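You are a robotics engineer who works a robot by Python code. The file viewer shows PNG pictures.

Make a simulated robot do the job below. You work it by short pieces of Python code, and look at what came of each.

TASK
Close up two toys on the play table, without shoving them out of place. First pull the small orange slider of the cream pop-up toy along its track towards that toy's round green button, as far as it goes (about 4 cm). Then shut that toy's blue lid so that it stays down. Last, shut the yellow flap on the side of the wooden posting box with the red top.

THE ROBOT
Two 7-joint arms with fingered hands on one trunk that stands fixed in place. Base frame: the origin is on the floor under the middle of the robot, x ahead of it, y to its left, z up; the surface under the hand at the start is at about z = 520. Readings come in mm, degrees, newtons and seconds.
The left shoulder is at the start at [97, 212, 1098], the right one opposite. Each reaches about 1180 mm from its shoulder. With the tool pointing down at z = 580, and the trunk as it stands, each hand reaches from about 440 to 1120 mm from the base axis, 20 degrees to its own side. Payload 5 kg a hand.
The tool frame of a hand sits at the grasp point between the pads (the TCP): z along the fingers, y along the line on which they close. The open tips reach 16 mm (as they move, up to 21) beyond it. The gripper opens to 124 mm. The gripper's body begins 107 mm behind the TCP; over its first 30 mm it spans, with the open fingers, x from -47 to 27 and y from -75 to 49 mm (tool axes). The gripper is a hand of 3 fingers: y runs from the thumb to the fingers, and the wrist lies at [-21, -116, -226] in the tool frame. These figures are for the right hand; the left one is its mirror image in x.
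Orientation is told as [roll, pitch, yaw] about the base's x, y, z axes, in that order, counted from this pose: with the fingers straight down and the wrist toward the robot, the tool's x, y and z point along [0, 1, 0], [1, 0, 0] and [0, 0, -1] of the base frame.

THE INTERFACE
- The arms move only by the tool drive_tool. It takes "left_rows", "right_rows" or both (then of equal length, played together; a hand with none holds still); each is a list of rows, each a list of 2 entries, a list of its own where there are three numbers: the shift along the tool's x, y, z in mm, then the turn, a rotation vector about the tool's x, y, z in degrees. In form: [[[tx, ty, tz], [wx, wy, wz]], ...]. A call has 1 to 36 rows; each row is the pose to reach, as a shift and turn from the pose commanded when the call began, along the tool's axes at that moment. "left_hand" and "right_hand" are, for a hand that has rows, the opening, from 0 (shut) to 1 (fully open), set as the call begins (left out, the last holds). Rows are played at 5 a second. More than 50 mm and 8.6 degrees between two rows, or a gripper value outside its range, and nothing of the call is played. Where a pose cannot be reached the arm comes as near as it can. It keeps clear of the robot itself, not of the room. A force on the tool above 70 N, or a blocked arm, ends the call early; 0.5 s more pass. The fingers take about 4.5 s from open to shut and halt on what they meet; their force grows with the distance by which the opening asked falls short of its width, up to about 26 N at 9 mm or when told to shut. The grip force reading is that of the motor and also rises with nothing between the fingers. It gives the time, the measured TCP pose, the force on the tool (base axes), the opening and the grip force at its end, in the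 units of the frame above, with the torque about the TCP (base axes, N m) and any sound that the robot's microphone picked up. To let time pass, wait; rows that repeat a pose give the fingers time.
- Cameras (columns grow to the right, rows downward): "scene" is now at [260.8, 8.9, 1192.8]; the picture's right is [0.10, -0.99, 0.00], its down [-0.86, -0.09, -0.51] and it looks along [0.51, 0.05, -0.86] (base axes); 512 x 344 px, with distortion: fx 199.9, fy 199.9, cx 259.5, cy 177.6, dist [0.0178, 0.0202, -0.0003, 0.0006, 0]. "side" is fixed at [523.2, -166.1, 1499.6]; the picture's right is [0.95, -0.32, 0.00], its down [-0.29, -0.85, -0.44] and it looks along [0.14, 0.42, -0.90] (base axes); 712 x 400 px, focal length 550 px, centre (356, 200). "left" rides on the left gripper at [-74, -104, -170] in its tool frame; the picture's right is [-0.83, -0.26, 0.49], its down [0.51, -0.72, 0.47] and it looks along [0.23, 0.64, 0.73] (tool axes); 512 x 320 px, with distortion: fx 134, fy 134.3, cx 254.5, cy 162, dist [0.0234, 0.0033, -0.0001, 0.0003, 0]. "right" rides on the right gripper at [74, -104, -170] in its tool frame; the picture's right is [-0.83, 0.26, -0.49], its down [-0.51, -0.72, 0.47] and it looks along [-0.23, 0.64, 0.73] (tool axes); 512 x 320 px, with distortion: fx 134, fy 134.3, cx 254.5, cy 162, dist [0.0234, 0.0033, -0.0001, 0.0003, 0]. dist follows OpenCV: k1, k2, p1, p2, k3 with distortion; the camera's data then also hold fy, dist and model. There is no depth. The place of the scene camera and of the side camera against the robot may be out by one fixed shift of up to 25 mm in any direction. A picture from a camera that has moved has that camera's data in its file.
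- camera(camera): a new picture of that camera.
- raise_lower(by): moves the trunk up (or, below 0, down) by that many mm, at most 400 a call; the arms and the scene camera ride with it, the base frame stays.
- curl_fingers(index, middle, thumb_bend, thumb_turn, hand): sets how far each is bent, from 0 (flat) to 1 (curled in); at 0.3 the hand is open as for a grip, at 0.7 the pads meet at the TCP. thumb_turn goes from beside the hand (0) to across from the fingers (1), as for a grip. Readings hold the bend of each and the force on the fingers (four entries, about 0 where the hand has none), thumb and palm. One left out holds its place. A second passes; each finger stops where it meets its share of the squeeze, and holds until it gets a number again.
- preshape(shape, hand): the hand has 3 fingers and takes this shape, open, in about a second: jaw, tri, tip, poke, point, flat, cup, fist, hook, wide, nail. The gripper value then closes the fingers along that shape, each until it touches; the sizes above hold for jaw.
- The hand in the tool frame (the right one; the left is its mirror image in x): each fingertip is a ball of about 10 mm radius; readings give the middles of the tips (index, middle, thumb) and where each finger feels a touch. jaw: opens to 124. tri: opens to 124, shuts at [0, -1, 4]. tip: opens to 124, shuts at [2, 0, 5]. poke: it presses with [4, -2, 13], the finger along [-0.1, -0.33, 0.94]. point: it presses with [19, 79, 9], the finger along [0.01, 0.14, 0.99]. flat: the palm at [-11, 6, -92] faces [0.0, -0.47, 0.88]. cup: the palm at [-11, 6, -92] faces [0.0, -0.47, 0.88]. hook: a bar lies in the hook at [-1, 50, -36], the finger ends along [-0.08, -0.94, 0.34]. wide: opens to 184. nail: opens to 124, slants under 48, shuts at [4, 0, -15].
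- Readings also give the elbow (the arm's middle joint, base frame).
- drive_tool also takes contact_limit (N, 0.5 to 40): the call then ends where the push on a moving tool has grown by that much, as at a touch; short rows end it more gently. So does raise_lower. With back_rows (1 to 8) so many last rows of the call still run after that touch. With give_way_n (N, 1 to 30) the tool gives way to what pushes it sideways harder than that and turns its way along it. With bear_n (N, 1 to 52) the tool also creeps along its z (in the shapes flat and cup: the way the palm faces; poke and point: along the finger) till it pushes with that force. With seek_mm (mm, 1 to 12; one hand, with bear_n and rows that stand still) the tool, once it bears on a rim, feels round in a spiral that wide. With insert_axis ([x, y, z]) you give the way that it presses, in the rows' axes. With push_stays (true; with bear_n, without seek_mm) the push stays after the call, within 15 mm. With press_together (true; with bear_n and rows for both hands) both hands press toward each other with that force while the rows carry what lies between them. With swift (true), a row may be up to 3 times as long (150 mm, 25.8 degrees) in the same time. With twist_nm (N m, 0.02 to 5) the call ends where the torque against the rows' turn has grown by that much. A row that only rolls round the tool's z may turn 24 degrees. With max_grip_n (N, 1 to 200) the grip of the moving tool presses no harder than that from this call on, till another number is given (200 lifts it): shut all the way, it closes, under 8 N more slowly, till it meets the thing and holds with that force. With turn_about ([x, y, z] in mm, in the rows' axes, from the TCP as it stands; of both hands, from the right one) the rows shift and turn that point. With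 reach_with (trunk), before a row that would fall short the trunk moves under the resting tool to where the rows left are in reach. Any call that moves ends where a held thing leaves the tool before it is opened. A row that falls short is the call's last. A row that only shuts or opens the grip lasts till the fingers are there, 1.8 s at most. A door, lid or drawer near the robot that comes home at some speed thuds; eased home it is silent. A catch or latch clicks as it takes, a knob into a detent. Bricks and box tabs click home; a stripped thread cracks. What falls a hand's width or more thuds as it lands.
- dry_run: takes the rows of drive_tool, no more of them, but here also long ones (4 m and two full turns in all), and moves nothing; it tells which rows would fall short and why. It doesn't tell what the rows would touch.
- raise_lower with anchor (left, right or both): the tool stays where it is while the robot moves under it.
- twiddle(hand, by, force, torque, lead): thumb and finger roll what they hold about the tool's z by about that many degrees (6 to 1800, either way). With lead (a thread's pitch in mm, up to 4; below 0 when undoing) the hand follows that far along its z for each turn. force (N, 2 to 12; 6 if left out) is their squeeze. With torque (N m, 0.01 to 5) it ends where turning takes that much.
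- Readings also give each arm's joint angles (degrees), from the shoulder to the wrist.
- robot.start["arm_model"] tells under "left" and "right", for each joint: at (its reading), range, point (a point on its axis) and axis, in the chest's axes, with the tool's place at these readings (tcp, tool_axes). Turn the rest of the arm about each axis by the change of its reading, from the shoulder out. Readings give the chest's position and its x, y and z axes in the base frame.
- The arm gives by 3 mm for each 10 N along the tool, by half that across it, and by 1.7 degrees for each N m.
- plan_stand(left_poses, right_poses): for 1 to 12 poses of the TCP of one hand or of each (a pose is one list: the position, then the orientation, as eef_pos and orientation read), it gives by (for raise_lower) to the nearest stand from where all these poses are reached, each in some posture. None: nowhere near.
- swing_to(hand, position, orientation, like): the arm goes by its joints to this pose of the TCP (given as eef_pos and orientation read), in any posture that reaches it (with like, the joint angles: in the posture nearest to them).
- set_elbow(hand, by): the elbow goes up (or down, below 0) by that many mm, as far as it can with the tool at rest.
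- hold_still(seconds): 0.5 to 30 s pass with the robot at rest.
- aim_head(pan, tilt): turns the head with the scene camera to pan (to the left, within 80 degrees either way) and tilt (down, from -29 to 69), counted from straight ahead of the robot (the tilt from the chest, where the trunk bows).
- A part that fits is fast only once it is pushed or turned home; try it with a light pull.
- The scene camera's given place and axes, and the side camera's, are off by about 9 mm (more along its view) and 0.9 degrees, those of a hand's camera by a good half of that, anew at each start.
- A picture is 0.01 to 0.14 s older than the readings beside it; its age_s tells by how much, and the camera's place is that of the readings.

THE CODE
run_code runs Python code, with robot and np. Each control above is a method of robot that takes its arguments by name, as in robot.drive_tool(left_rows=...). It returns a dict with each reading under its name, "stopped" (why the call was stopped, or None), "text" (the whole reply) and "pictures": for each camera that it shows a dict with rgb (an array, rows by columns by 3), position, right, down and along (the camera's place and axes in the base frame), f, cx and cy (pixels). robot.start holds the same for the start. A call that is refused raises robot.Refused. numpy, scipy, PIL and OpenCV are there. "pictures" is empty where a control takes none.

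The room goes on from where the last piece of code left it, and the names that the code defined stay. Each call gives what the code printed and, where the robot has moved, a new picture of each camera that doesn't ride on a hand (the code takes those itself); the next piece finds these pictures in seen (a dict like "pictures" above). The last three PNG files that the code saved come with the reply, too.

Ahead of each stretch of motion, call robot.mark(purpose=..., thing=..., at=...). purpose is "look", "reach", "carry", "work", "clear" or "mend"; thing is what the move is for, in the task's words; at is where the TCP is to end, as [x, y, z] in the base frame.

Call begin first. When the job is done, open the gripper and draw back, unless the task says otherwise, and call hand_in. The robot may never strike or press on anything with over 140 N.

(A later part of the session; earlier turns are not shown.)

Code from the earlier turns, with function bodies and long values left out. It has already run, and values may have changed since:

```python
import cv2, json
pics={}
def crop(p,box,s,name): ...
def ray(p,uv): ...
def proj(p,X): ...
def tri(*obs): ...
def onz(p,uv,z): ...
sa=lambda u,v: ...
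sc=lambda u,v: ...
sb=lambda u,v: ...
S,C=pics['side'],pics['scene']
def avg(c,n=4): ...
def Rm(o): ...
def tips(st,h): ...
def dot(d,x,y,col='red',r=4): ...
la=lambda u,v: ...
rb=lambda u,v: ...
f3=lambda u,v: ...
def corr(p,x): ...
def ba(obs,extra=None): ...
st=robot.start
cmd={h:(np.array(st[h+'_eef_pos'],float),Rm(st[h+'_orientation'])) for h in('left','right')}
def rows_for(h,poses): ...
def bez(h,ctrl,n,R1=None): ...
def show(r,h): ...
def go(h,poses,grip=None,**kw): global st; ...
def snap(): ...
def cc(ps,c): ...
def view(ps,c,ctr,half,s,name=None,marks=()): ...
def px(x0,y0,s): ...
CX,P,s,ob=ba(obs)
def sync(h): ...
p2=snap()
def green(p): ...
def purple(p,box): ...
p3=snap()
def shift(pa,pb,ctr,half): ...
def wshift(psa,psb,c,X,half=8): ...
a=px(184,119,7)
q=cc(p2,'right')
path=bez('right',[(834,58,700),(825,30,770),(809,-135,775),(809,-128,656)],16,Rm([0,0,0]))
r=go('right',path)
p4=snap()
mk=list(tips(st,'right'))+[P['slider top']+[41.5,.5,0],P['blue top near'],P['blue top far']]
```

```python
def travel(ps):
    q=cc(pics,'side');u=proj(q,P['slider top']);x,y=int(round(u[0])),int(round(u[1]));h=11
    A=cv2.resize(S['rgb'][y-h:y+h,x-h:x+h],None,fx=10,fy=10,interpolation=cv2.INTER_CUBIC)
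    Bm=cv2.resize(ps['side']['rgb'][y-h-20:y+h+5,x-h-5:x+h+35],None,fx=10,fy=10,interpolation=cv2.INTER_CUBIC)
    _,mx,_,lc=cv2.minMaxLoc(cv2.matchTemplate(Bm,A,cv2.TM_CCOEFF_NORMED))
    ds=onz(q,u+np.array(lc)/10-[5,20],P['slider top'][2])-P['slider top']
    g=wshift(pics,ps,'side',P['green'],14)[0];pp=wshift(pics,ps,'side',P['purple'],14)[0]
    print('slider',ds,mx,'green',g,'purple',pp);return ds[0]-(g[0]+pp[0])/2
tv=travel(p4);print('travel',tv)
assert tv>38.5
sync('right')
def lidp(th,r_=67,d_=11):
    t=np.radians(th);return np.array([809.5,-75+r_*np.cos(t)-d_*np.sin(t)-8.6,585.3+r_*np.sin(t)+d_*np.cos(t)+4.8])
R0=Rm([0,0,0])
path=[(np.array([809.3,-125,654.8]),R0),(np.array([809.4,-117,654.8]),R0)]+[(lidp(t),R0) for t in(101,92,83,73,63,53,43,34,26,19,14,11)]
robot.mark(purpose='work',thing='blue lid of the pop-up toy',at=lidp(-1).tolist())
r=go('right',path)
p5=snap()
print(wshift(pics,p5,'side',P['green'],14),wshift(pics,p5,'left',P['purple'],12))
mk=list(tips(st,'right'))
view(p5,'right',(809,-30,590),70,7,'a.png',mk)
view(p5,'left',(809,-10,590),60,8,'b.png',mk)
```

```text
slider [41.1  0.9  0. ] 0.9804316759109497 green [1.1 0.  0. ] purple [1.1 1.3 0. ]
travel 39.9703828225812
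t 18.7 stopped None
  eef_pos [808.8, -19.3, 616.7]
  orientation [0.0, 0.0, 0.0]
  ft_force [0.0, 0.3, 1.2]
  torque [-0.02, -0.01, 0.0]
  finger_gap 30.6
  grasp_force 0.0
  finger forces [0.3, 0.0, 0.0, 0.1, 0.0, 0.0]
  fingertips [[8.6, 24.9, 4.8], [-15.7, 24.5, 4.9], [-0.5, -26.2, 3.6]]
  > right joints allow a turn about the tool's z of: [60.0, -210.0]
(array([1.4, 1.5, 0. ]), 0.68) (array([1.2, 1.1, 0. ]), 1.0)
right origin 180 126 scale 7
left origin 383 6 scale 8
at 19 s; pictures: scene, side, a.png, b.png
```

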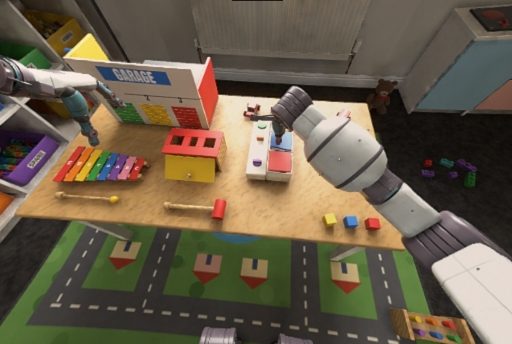

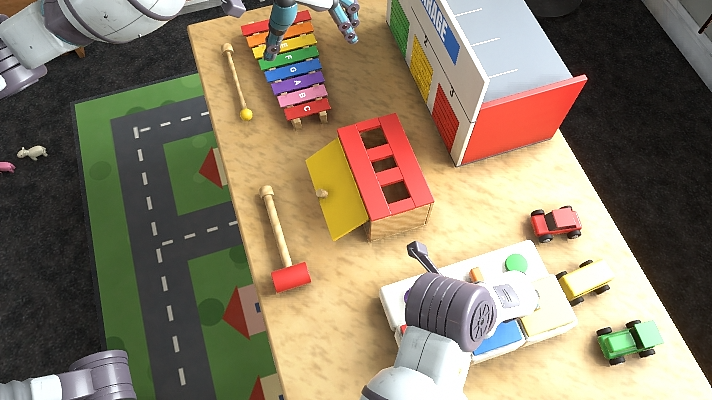

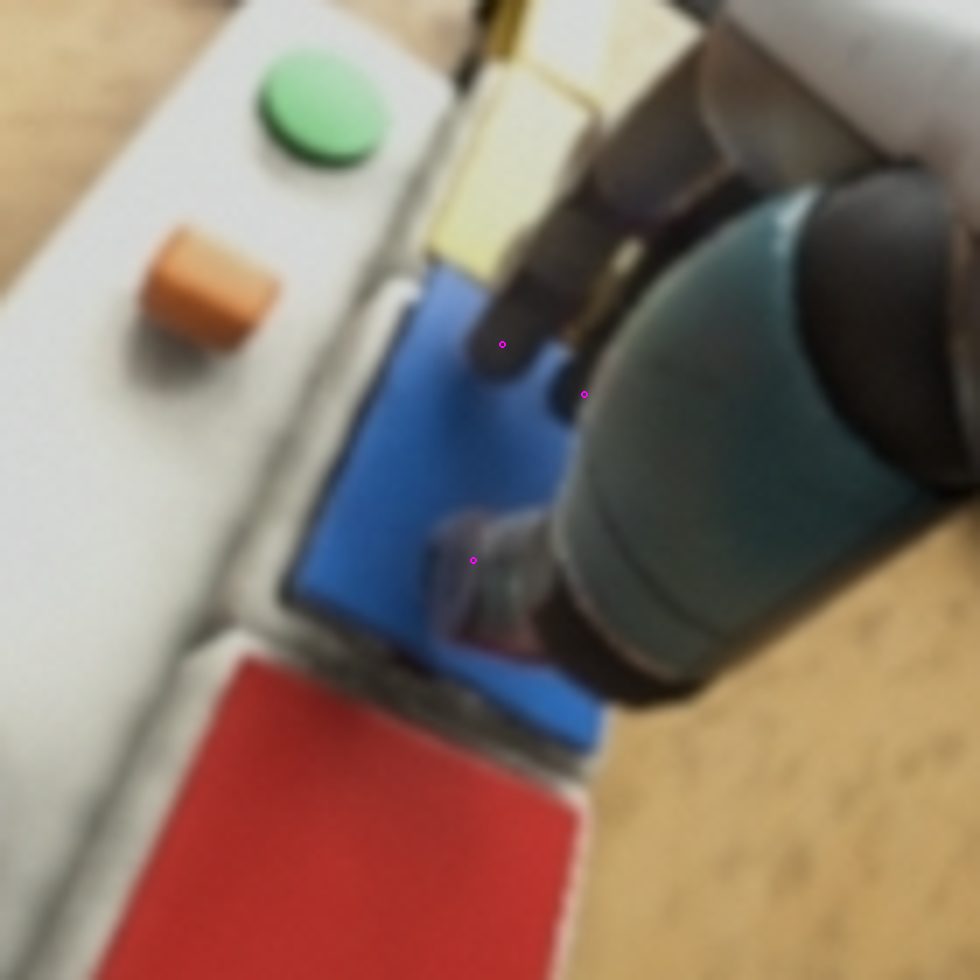

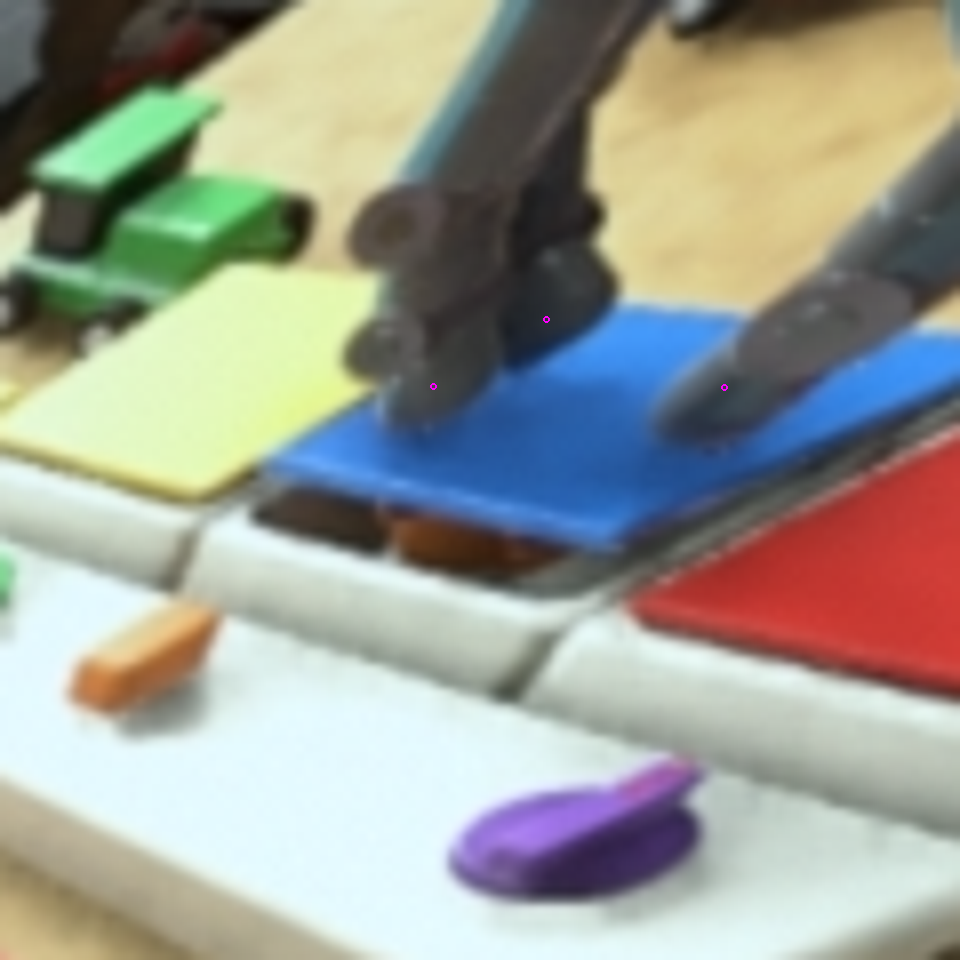

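```python
sync('right')
robot.mark(purpose='work',thing='blue lid of the pop-up toy',at=[809,-17,599])
path=[(np.array([809,y,z]),R0) for y,z in[(-18.5,613),(-17.7,609),(-17.2,605.5),(-17,603),(-17,601),(-17,599.5),(-17,598),(-17,597)]]
r=go('right',path,contact_limit=6)
p6=snap()
mk=list(tips(st,'right'))
view(p6,'right',(809,-30,590),70,7,'a.png',mk)
view(p6,'left',(809,-10,590),60,8,'b.png',mk)
```

```text
t 20.6 stopped stopped in row 7 (right hand): the force on the tool changed by as much as was asked; the commanded pose now lies on the row's line, as far along as the tool got
  eef_pos [809.1, -17.2, 601.8]
  orientation [0.0, 0.0, 0.0]
  ft_force [-0.4, 1.0, 0.6]
  torque [0.0, 0.04, 0.03]
  finger_gap 30.9
  grasp_force 0.1
  finger forces [0.0, 0.0, 0.0, 0.1, 0.4, 0.0]
  fingertips [[8.6, 24.9, 4.8], [-15.7, 24.5, 4.9], [-0.5, -26.2, 3.6]]
  > right_touch: [-, -, [5.2, -30.5, 16.1]]
  > right joints allow a turn about the tool's z of: [100.0, -210.0]
  > stopped in row 7 (right hand): the force on the tool changed by as much as was asked; the commanded pose now lies on the row's line, as far along as the tool got
right origin 185 124 scale 7
left origin 383 6 scale 8
at 21 s; pictures: scene, side, a.png, b.png
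```

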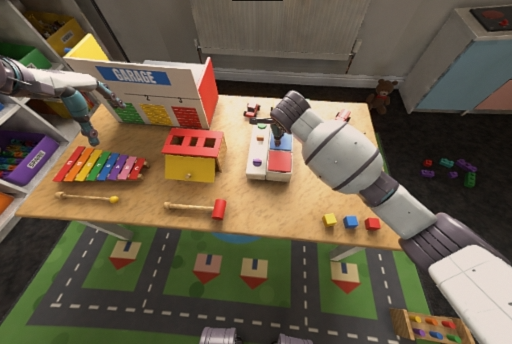

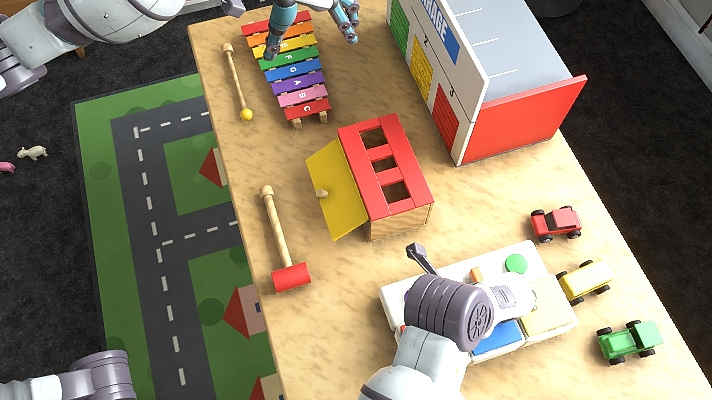

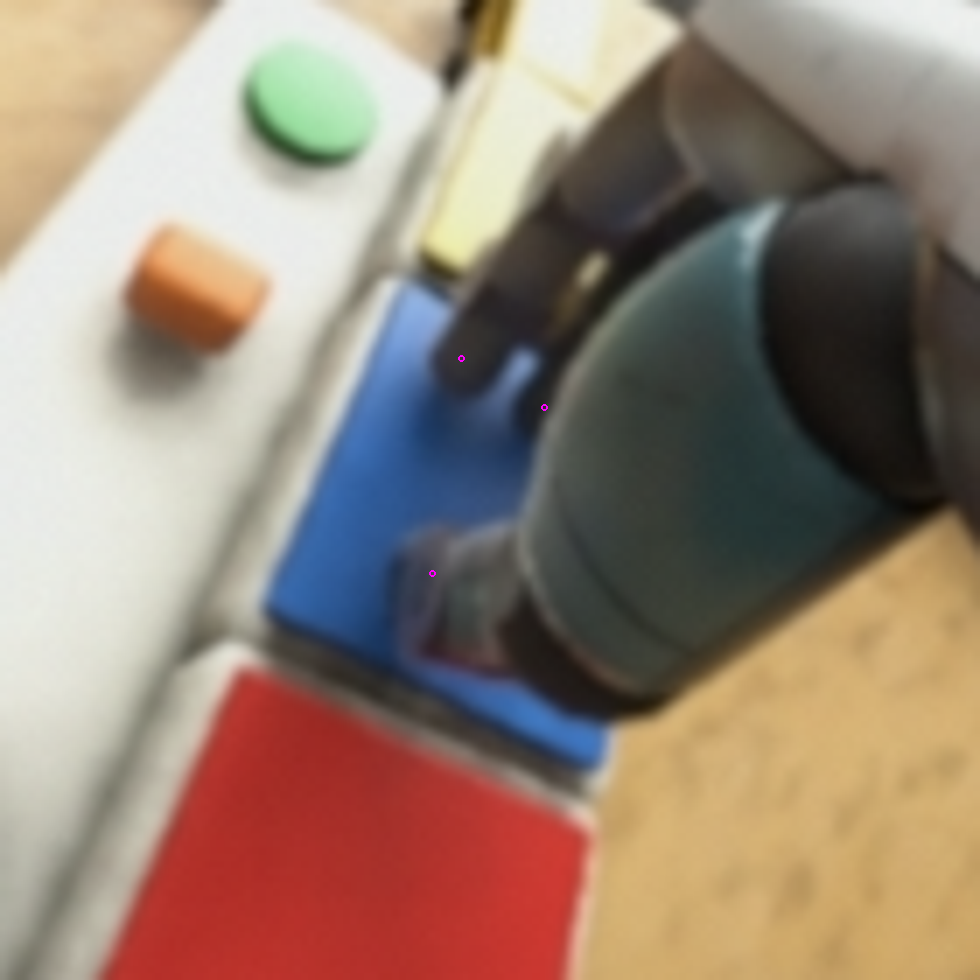

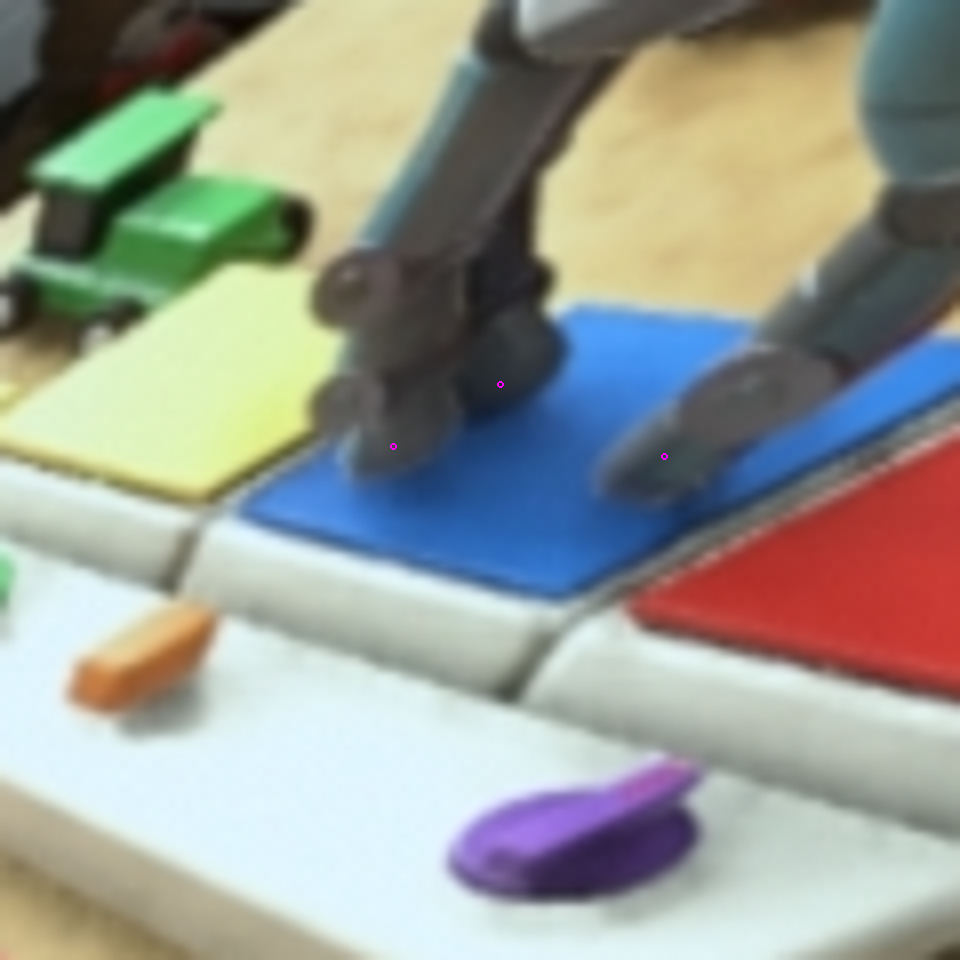

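```python
print([k for k in st if 'sound' in k or 'hear' in k or 'mic' in k])
robot.mark(purpose='clear',thing='blue lid of the pop-up toy',at=[809,-24,632])
r=go('right',bez('right',[(809,-17,618),(809,-24,632)],4))
p7=snap()
view(p7,'right',(809,-30,590),70,7,'a.png')
view(p7,'left',(809,-10,590),60,8,'b.png')
```

```text
[]
t 21.8 stopped None
  eef_pos [809.2, -24.0, 630.9]
  orientation [0.0, -0.1, 0.0]
  ft_force [1.0, 0.1, 0.9]
  torque [-0.01, 0.02, 0.01]
  finger_gap 30.9
  grasp_force 0.0
  finger forces [0.0, 0.1, 0.1, 0.0, 0.1, 0.1]
  fingertips [[8.6, 24.9, 4.8], [-15.7, 24.5, 4.9], [-0.5, -26.2, 3.6]]
  > right joints allow a turn about the tool's z of: [60.0, -210.0]
right origin 173 128 scale 7
left origin 383 6 scale 8
at 22 s; pictures: scene, side, a.png, b.png
```

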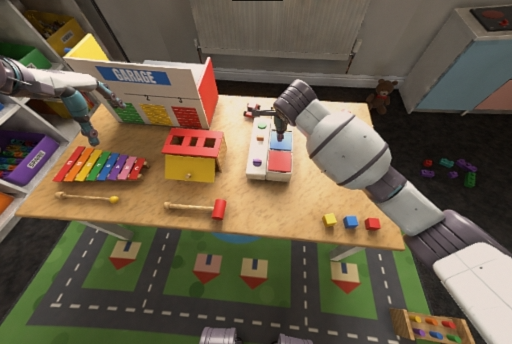

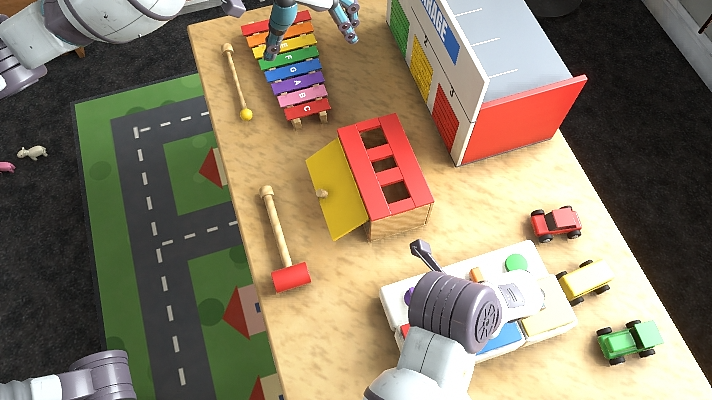

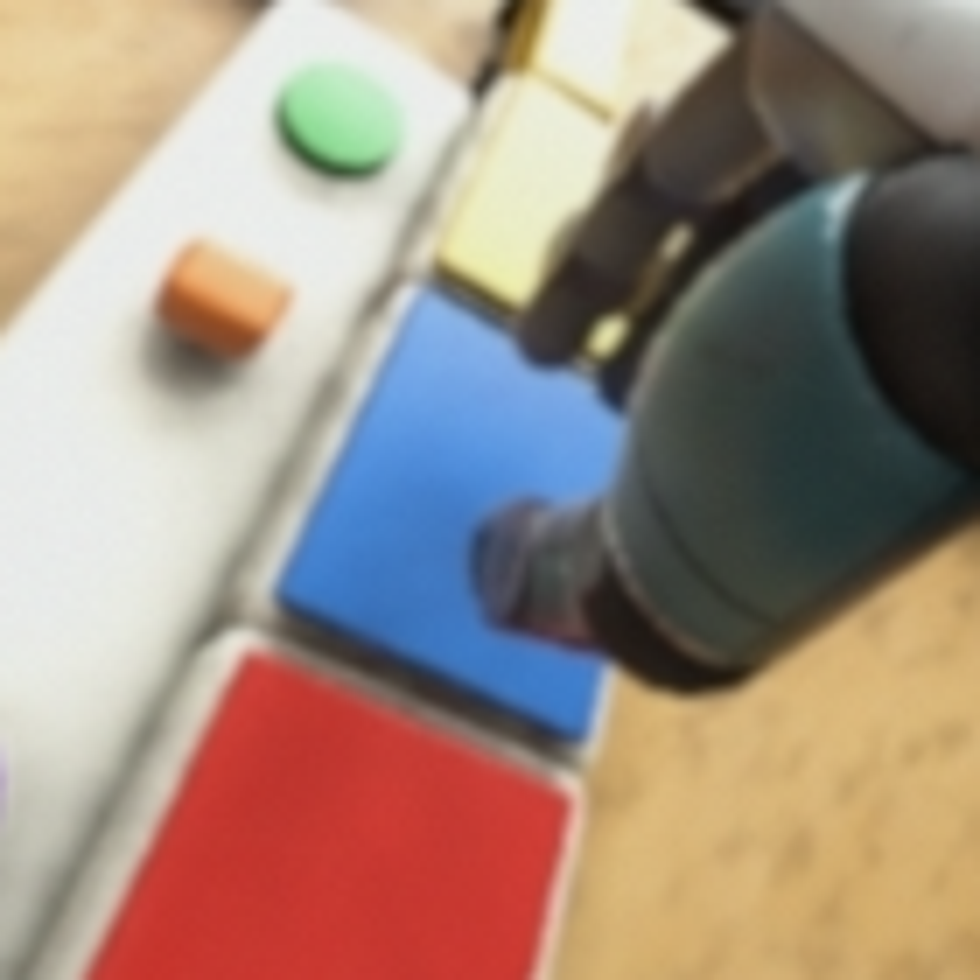

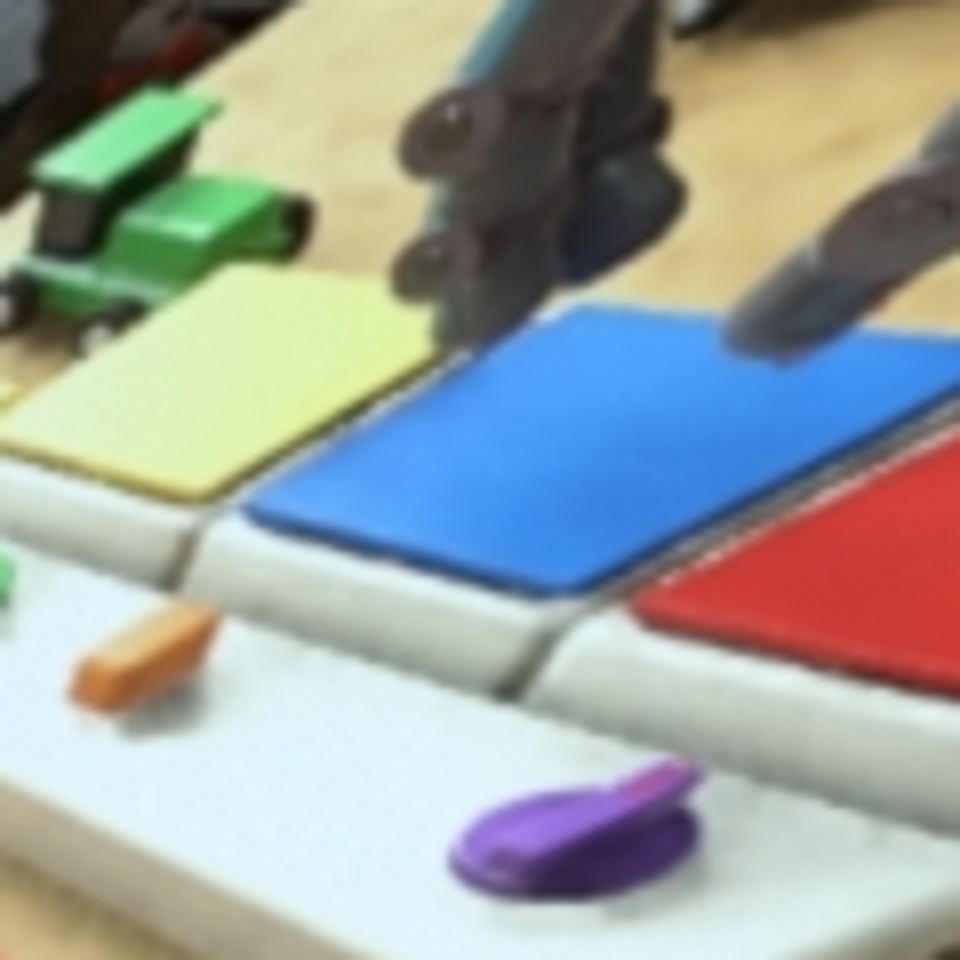

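```python
sync('right')
robot.mark(purpose='clear',thing='blue lid of the pop-up toy',at=[710,-100,760])
r=go('right',bez('right',[(800,-40,720),(710,-100,760)],9),grip=1.0)
robot.mark(purpose='reach',thing='yellow flap of the posting box',at=[532,347,590])
st=robot.preshape(shape='point',hand='left');show(st,'left')
p8=snap()
qs,qc=cc(pics,'side'),cc(pics,'scene')
print('hammer end',tri((qs,(266,191)),(qc,f3(500,617))),'head',tri((qs,(291,277)),(qc,f3(658,627))),'neck',tri((qs,(286,263)),(qc,f3(636,626))))
print('xylo',tri((qs,(287,119)),(qc,f3(414,537))))
mk=[P[k] for k in('flap l','flap r','flap hinge r','knob','box nr','box foot nr')]
view(p8,'right',(660,250,570),70,7,'a.png',mk)
crop(p8['left'],(0,0,512,320),3,'b.png')
crop(p8['side'],(230,0,400,110),6,'c.png')
```

```text
t 24.0 stopped None
  eef_pos [710.2, -100.6, 761.3]
  orientation [0.0, -0.1, 0.0]
  ft_force [-0.1, 0.3, 0.3]
  torque [0.02, 0.0, -0.02]
  finger_gap 122.8
  grasp_force 0.1
  finger forces [0.0, 0.0, 0.0, 0.0, 0.0, 0.0]
  fingertips [[9.0, 70.2, 4.3], [-16.0, 71.6, 5.0], [0.4, -72.3, 2.0]]
  > right joints allow a turn about the tool's z of: [30.0, -240.0]
t 25.6 stopped None
  eef_pos [665.4, 472.6, 776.1]
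  orientation [0.1, 0.0, 0.1]
  ft_force [1.0, 0.3, -0.1]
  torque [-0.02, 0.04, -0.01]
  finger_gap 0.0
  grasp_force 0.0
  finger forces [0.0, 0.0, 0.1, 0.0, 0.0, 0.0]
  fingertips [[-18.9, 79.7, -1.6], [13.8, -9.6, -63.3], [-23.0, 41.9, -33.0]]
hammer end (array([520.3, 355.6, 531.5]), [0.0, 0.0]) head (array([519.6, 164.4, 546.9]), [0.6, 0.6]) neck (array([517.8, 190.3, 549.8]), [0.9, 0.9])
xylo (array([603.4, 484.3, 557. ]), [4.4, 4.4])
right origin -73 84 scale 7
at 26 s; pictures: scene, side, a.png, b.png, c.png
```

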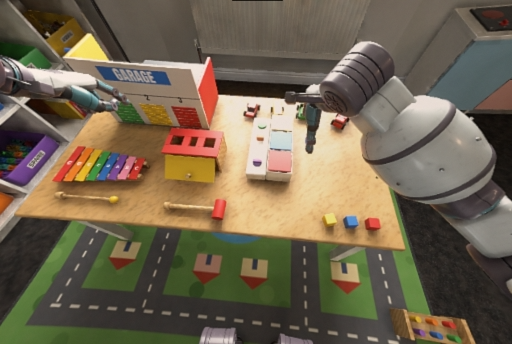

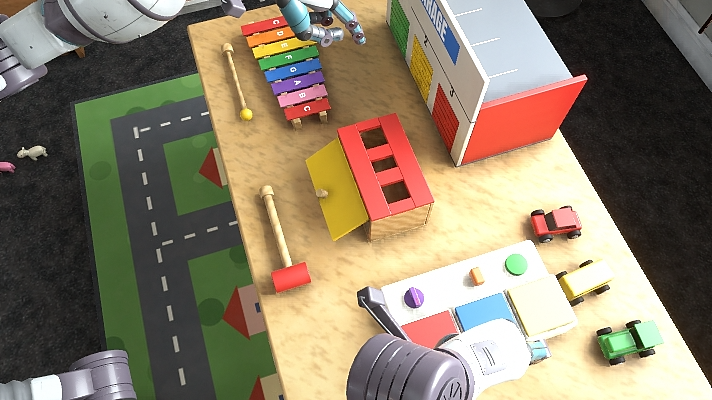

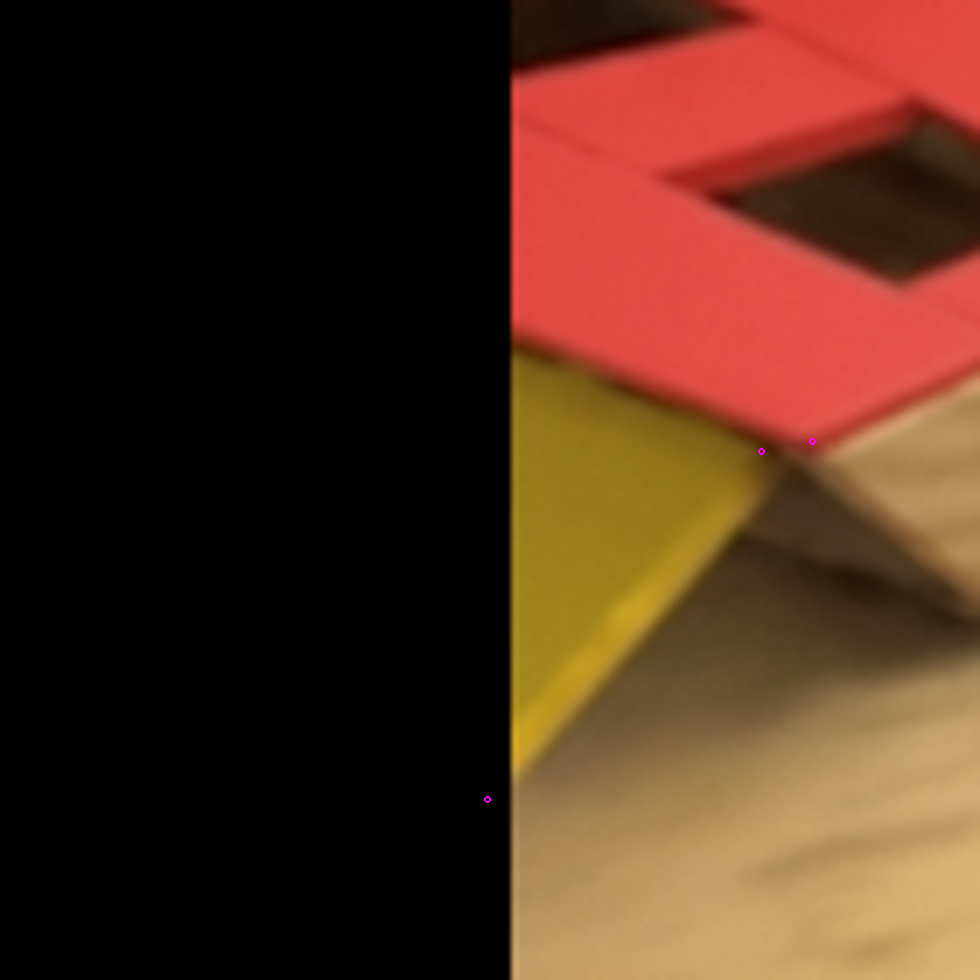

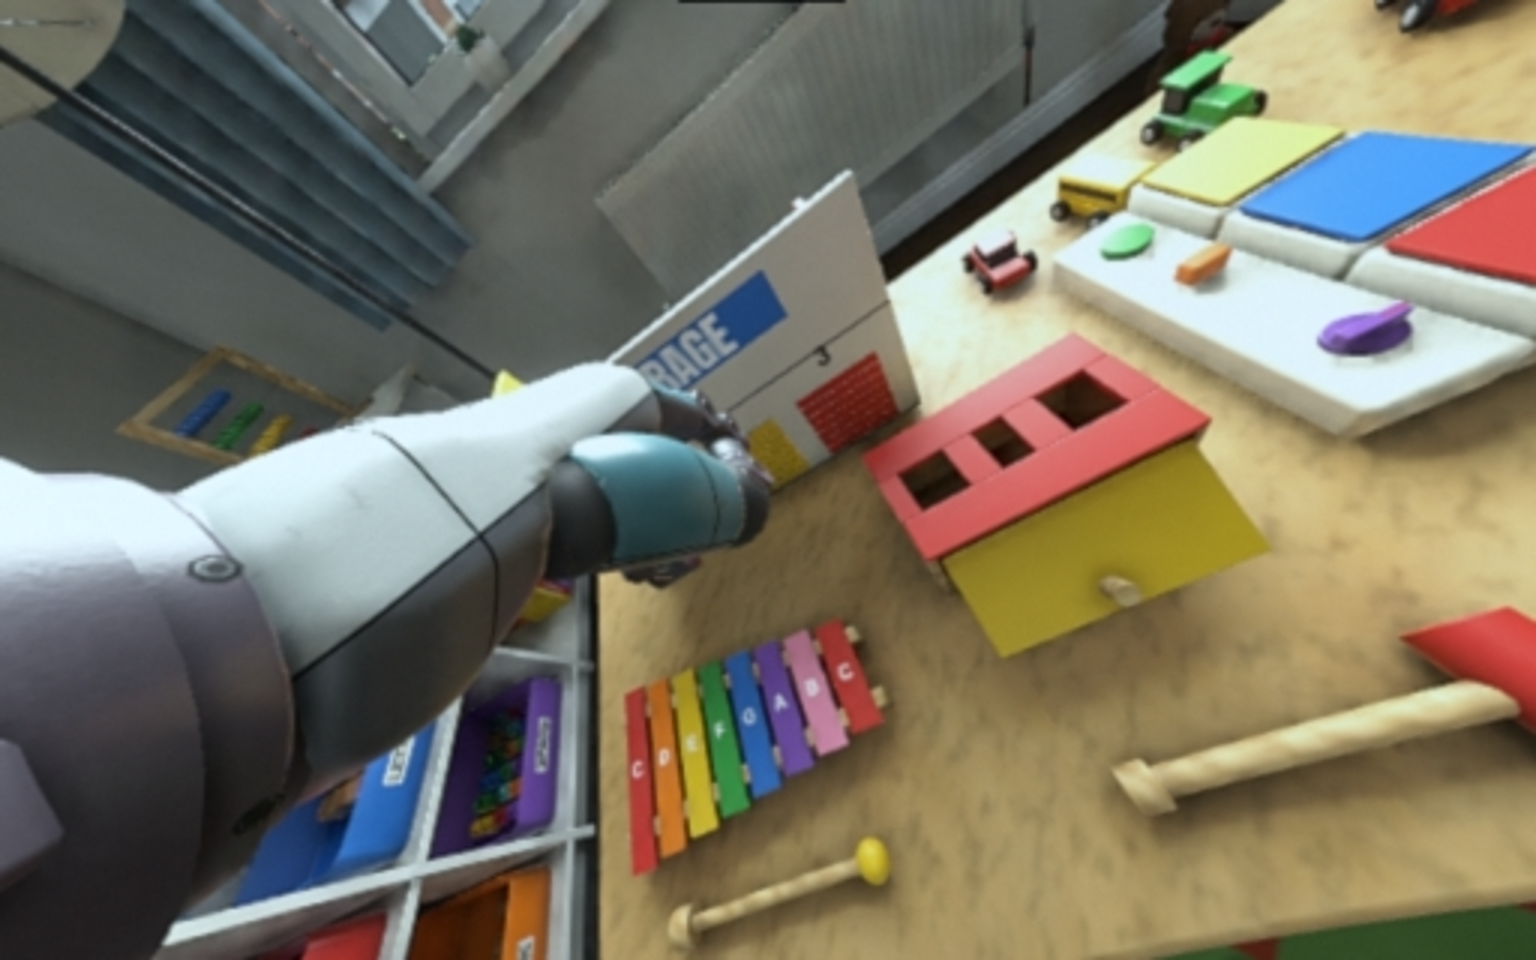

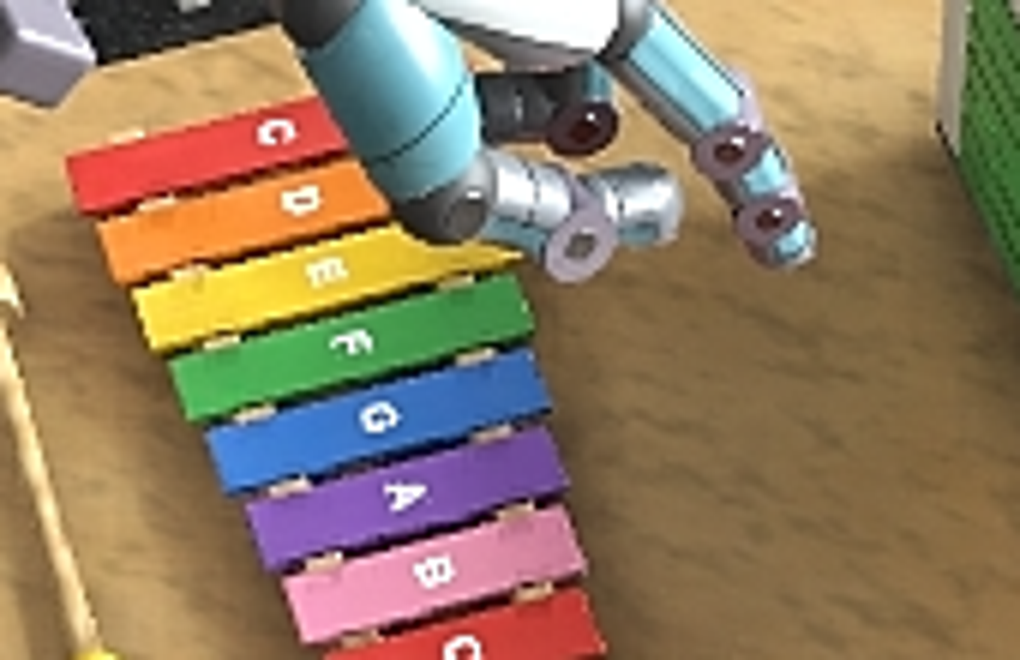

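```python
sync('left')
RL=Rm([0,-10,0]);tipL=np.array(st['left_fingertips'][0])
def flp(ph,r_=66,d_=13,y=326):
    t=np.radians(ph);return np.array([680-r_*np.sin(t)-d_*np.cos(t),y,618-r_*np.cos(t)+d_*np.sin(t)])-RL@tipL
e=flp(62)
path=bez('left',[(540,370,750),e+[-12,0,70],e],12,RL)
for p,Rr in path: print(p,p+Rr@tipL)
d=robot.dry_run(left_rows=rows_for('left',path+[(flp(a_),RL) for a_ in(49,35,20,10,0,-5)]));print(d['text'])
if d['text'].startswith('every row is in reach'):
    robot.mark(purpose='reach',thing='yellow flap of the posting box',at=e.tolist())
    r=go('left',path)
    p9=snap()
    mk=[P[k] for k in('flap l','flap r','flap hinge r','knob','box nr','box nl','box foot nr')]+[tips(st,'left')[0]]
    view(p9,'left',(640,290,580),100,5,'a.png',mk)
    view(p9,'side',(640,290,580),90,6,'b.png',mk)
    print(st['left_elbow'],st['left_joint angles'])
```

```text
[661.5 469.4 775.3] [741.3 450.7 777.1]
[650.3 460.1 772.5] [730.  441.4 775. ]
[632.6 445.4 766.8] [712.3 426.6 770.4]
[610.4 426.5 757. ] [689.9 407.7 762. ]
[586.2 405.2 741.2] [665.6 386.4 747.9]
[563.6 384.2 718.2] [642.9 365.4 726.8]
[546.5 366.6 688.7] [625.6 347.7 699. ]
[537.  354.6 656.3] [615.8 335.7 668.3]
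[534.  348.1 626.3] [612.6 329.3 639.7]
[534.9 345.6 602.8] [613.2 326.7 617.3]
[536.6 344.9 588.1] [614.9 326.  603.3]
[537.4 344.9 583.1] [615.6 326.  598.5]
every row is in reach
left fingertips at the last pose, as now bent (base frame): [[673.0, 327.0, 551.0], [574.0, 360.0, 596.0], [629.0, 323.0, 576.0]]
t 28.5 stopped None
  eef_pos [537.8, 345.8, 584.3]
  orientation [-0.1, -9.8, 0.0]
  ft_force [0.5, 0.1, 0.3]
  torque [0.02, 0.05, 0.0]
  finger_gap 0.0
  grasp_force 0.1
  finger forces [0.1, 0.0, 0.0, 0.0, 0.1, 0.1]
  fingertips [[-19.1, 78.5, 0.2], [13.9, -9.0, -69.0], [-22.8, 38.3, -32.1]]
  > left joints allow a turn about the tool's z of: [240.0, -50.0]
left origin 162 37 scale 5
side origin 242 100 scale 6
[-46.8, 457.8, 707.3] [10.9, 30.2, 7.6, 130.4, 19.6, -58.6, 16.3]
at 29 s; pictures: scene, side, a.png, b.png
```

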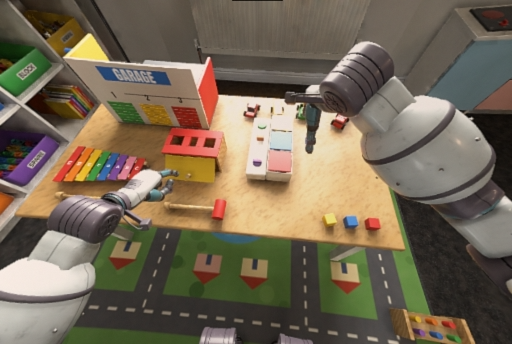

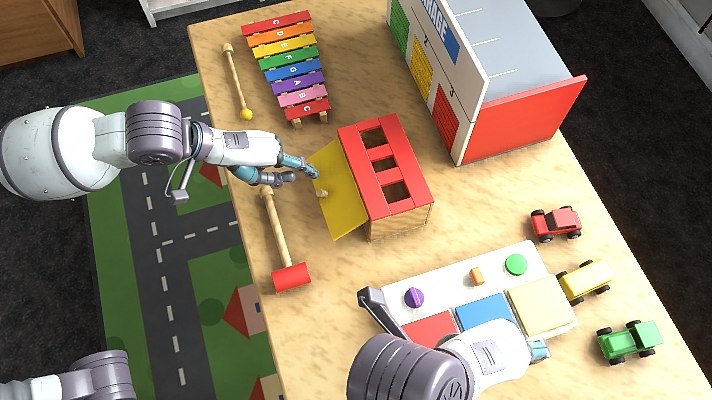

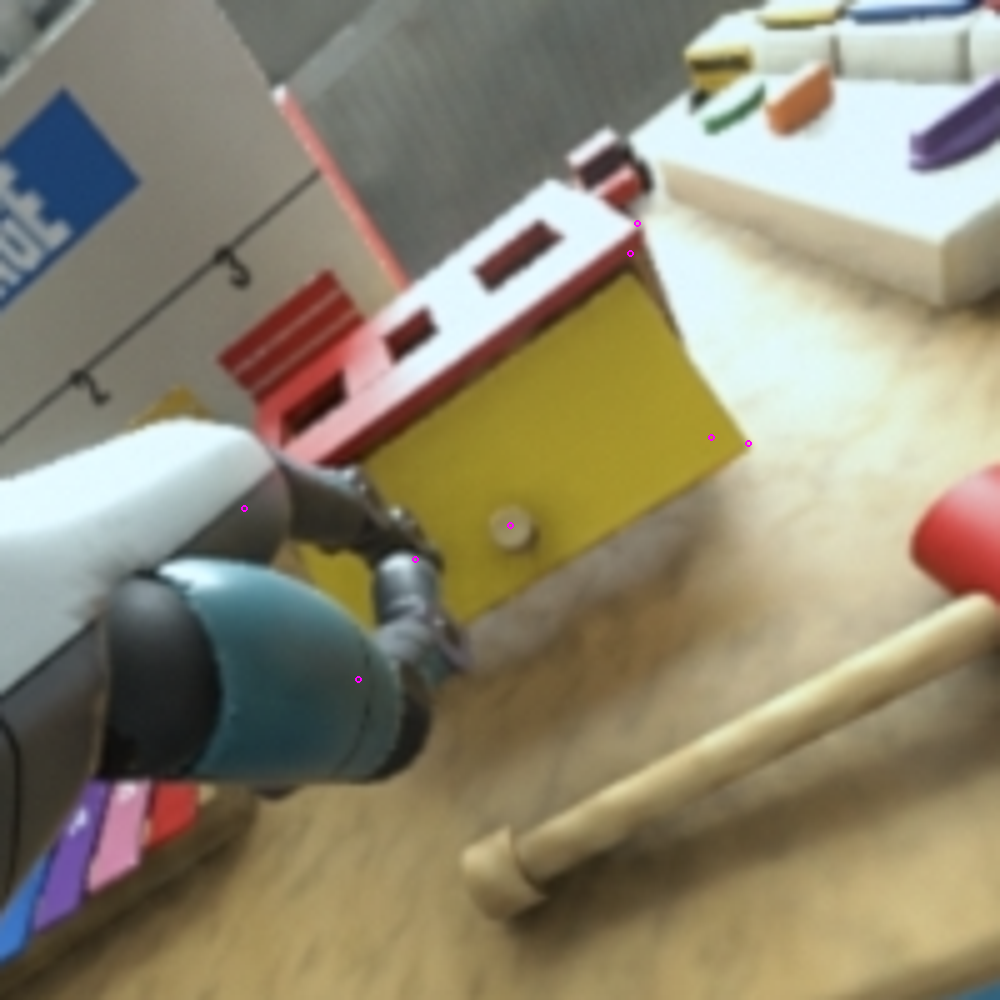

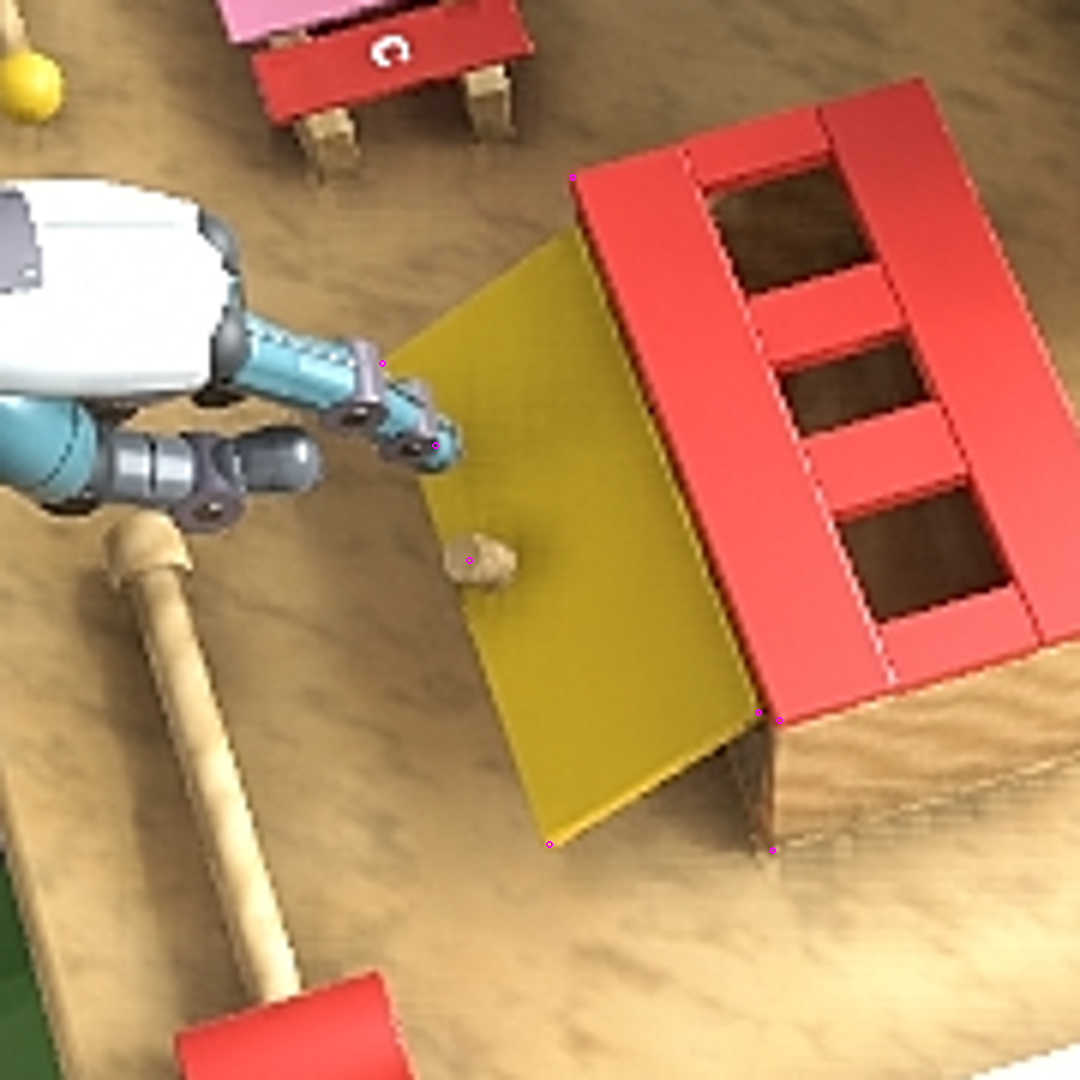

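```python
a=px(162,37,5);b=px(242,100,6);ql,qs=cc(p9,'left'),cc(p9,'side')
top=tri((ql,a(632,272)),(qs,b(759,708)));bot=tri((ql,a(748,443)),(qs,b(548,843)))
print(top,bot,np.linalg.norm(top[0]-bot[0]))
sync('left');tipL=np.array(st['left_fingertips'][0])
def flp(ph,r_=64,d_=11.5,y=326):
    t=np.radians(ph);return np.array([680-r_*np.sin(t)-d_*np.cos(t),y,616-r_*np.cos(t)+d_*np.sin(t)])-RL@tipL
robot.mark(purpose='work',thing='yellow flap of the posting box',at=flp(0).tolist())
r=go('left',[(flp(a_),RL) for a_ in(60,55,50,45,40,35,30,25,20,15,11,8)],contact_limit=5)
p10=snap()
for n in('box nr','box fr','box fl'): print(n,wshift(pics,p10,'side',P[n],8))
mk=[P[k] for k in('box nr','box nl','box foot nr')]+[tips(st,'left')[0]]
view(p10,'left',(660,270,570),90,6,'a.png',mk)
view(p10,'side',(660,290,580),90,6,'b.png',mk)
view(p10,'scene',(660,290,580),45,10,'c.png',mk)
```

```text
(array([678.1, 201.6, 614.1]), [1.1, 1.1]) (array([611.2, 201.6, 563.4]), [0.1, 0.1]) 83.94105074395961
t 31.7 stopped None
  eef_pos [582.4, 344.8, 538.3]
  orientation [0.0, -10.3, 0.0]
  ft_force [-0.2, 0.3, 0.1]
  torque [0.03, 0.02, 0.0]
  finger_gap 0.0
  grasp_force 0.1
  finger forces [0.1, 0.0, 0.1, 0.0, 0.0, 0.1]
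  fingertips [[-18.8, 77.5, -0.9], [13.9, -9.0, -69.0], [-22.8, 38.3, -32.1]]
  > left joints allow a turn about the tool's z of: [230.0, -40.0]
box nr (array([ 0.7, -0.3,  0. ]), 0.88)
box fr (array([0., 0., 0.]), 1.0)
box fl (array([ 0.,  0., -0.]), 1.0)
left origin 176 35 scale 6
side origin 253 97 scale 6
scene origin 146 121 scale 10
at 32 s; pictures: scene, side, a.png, b.png, c.png
```

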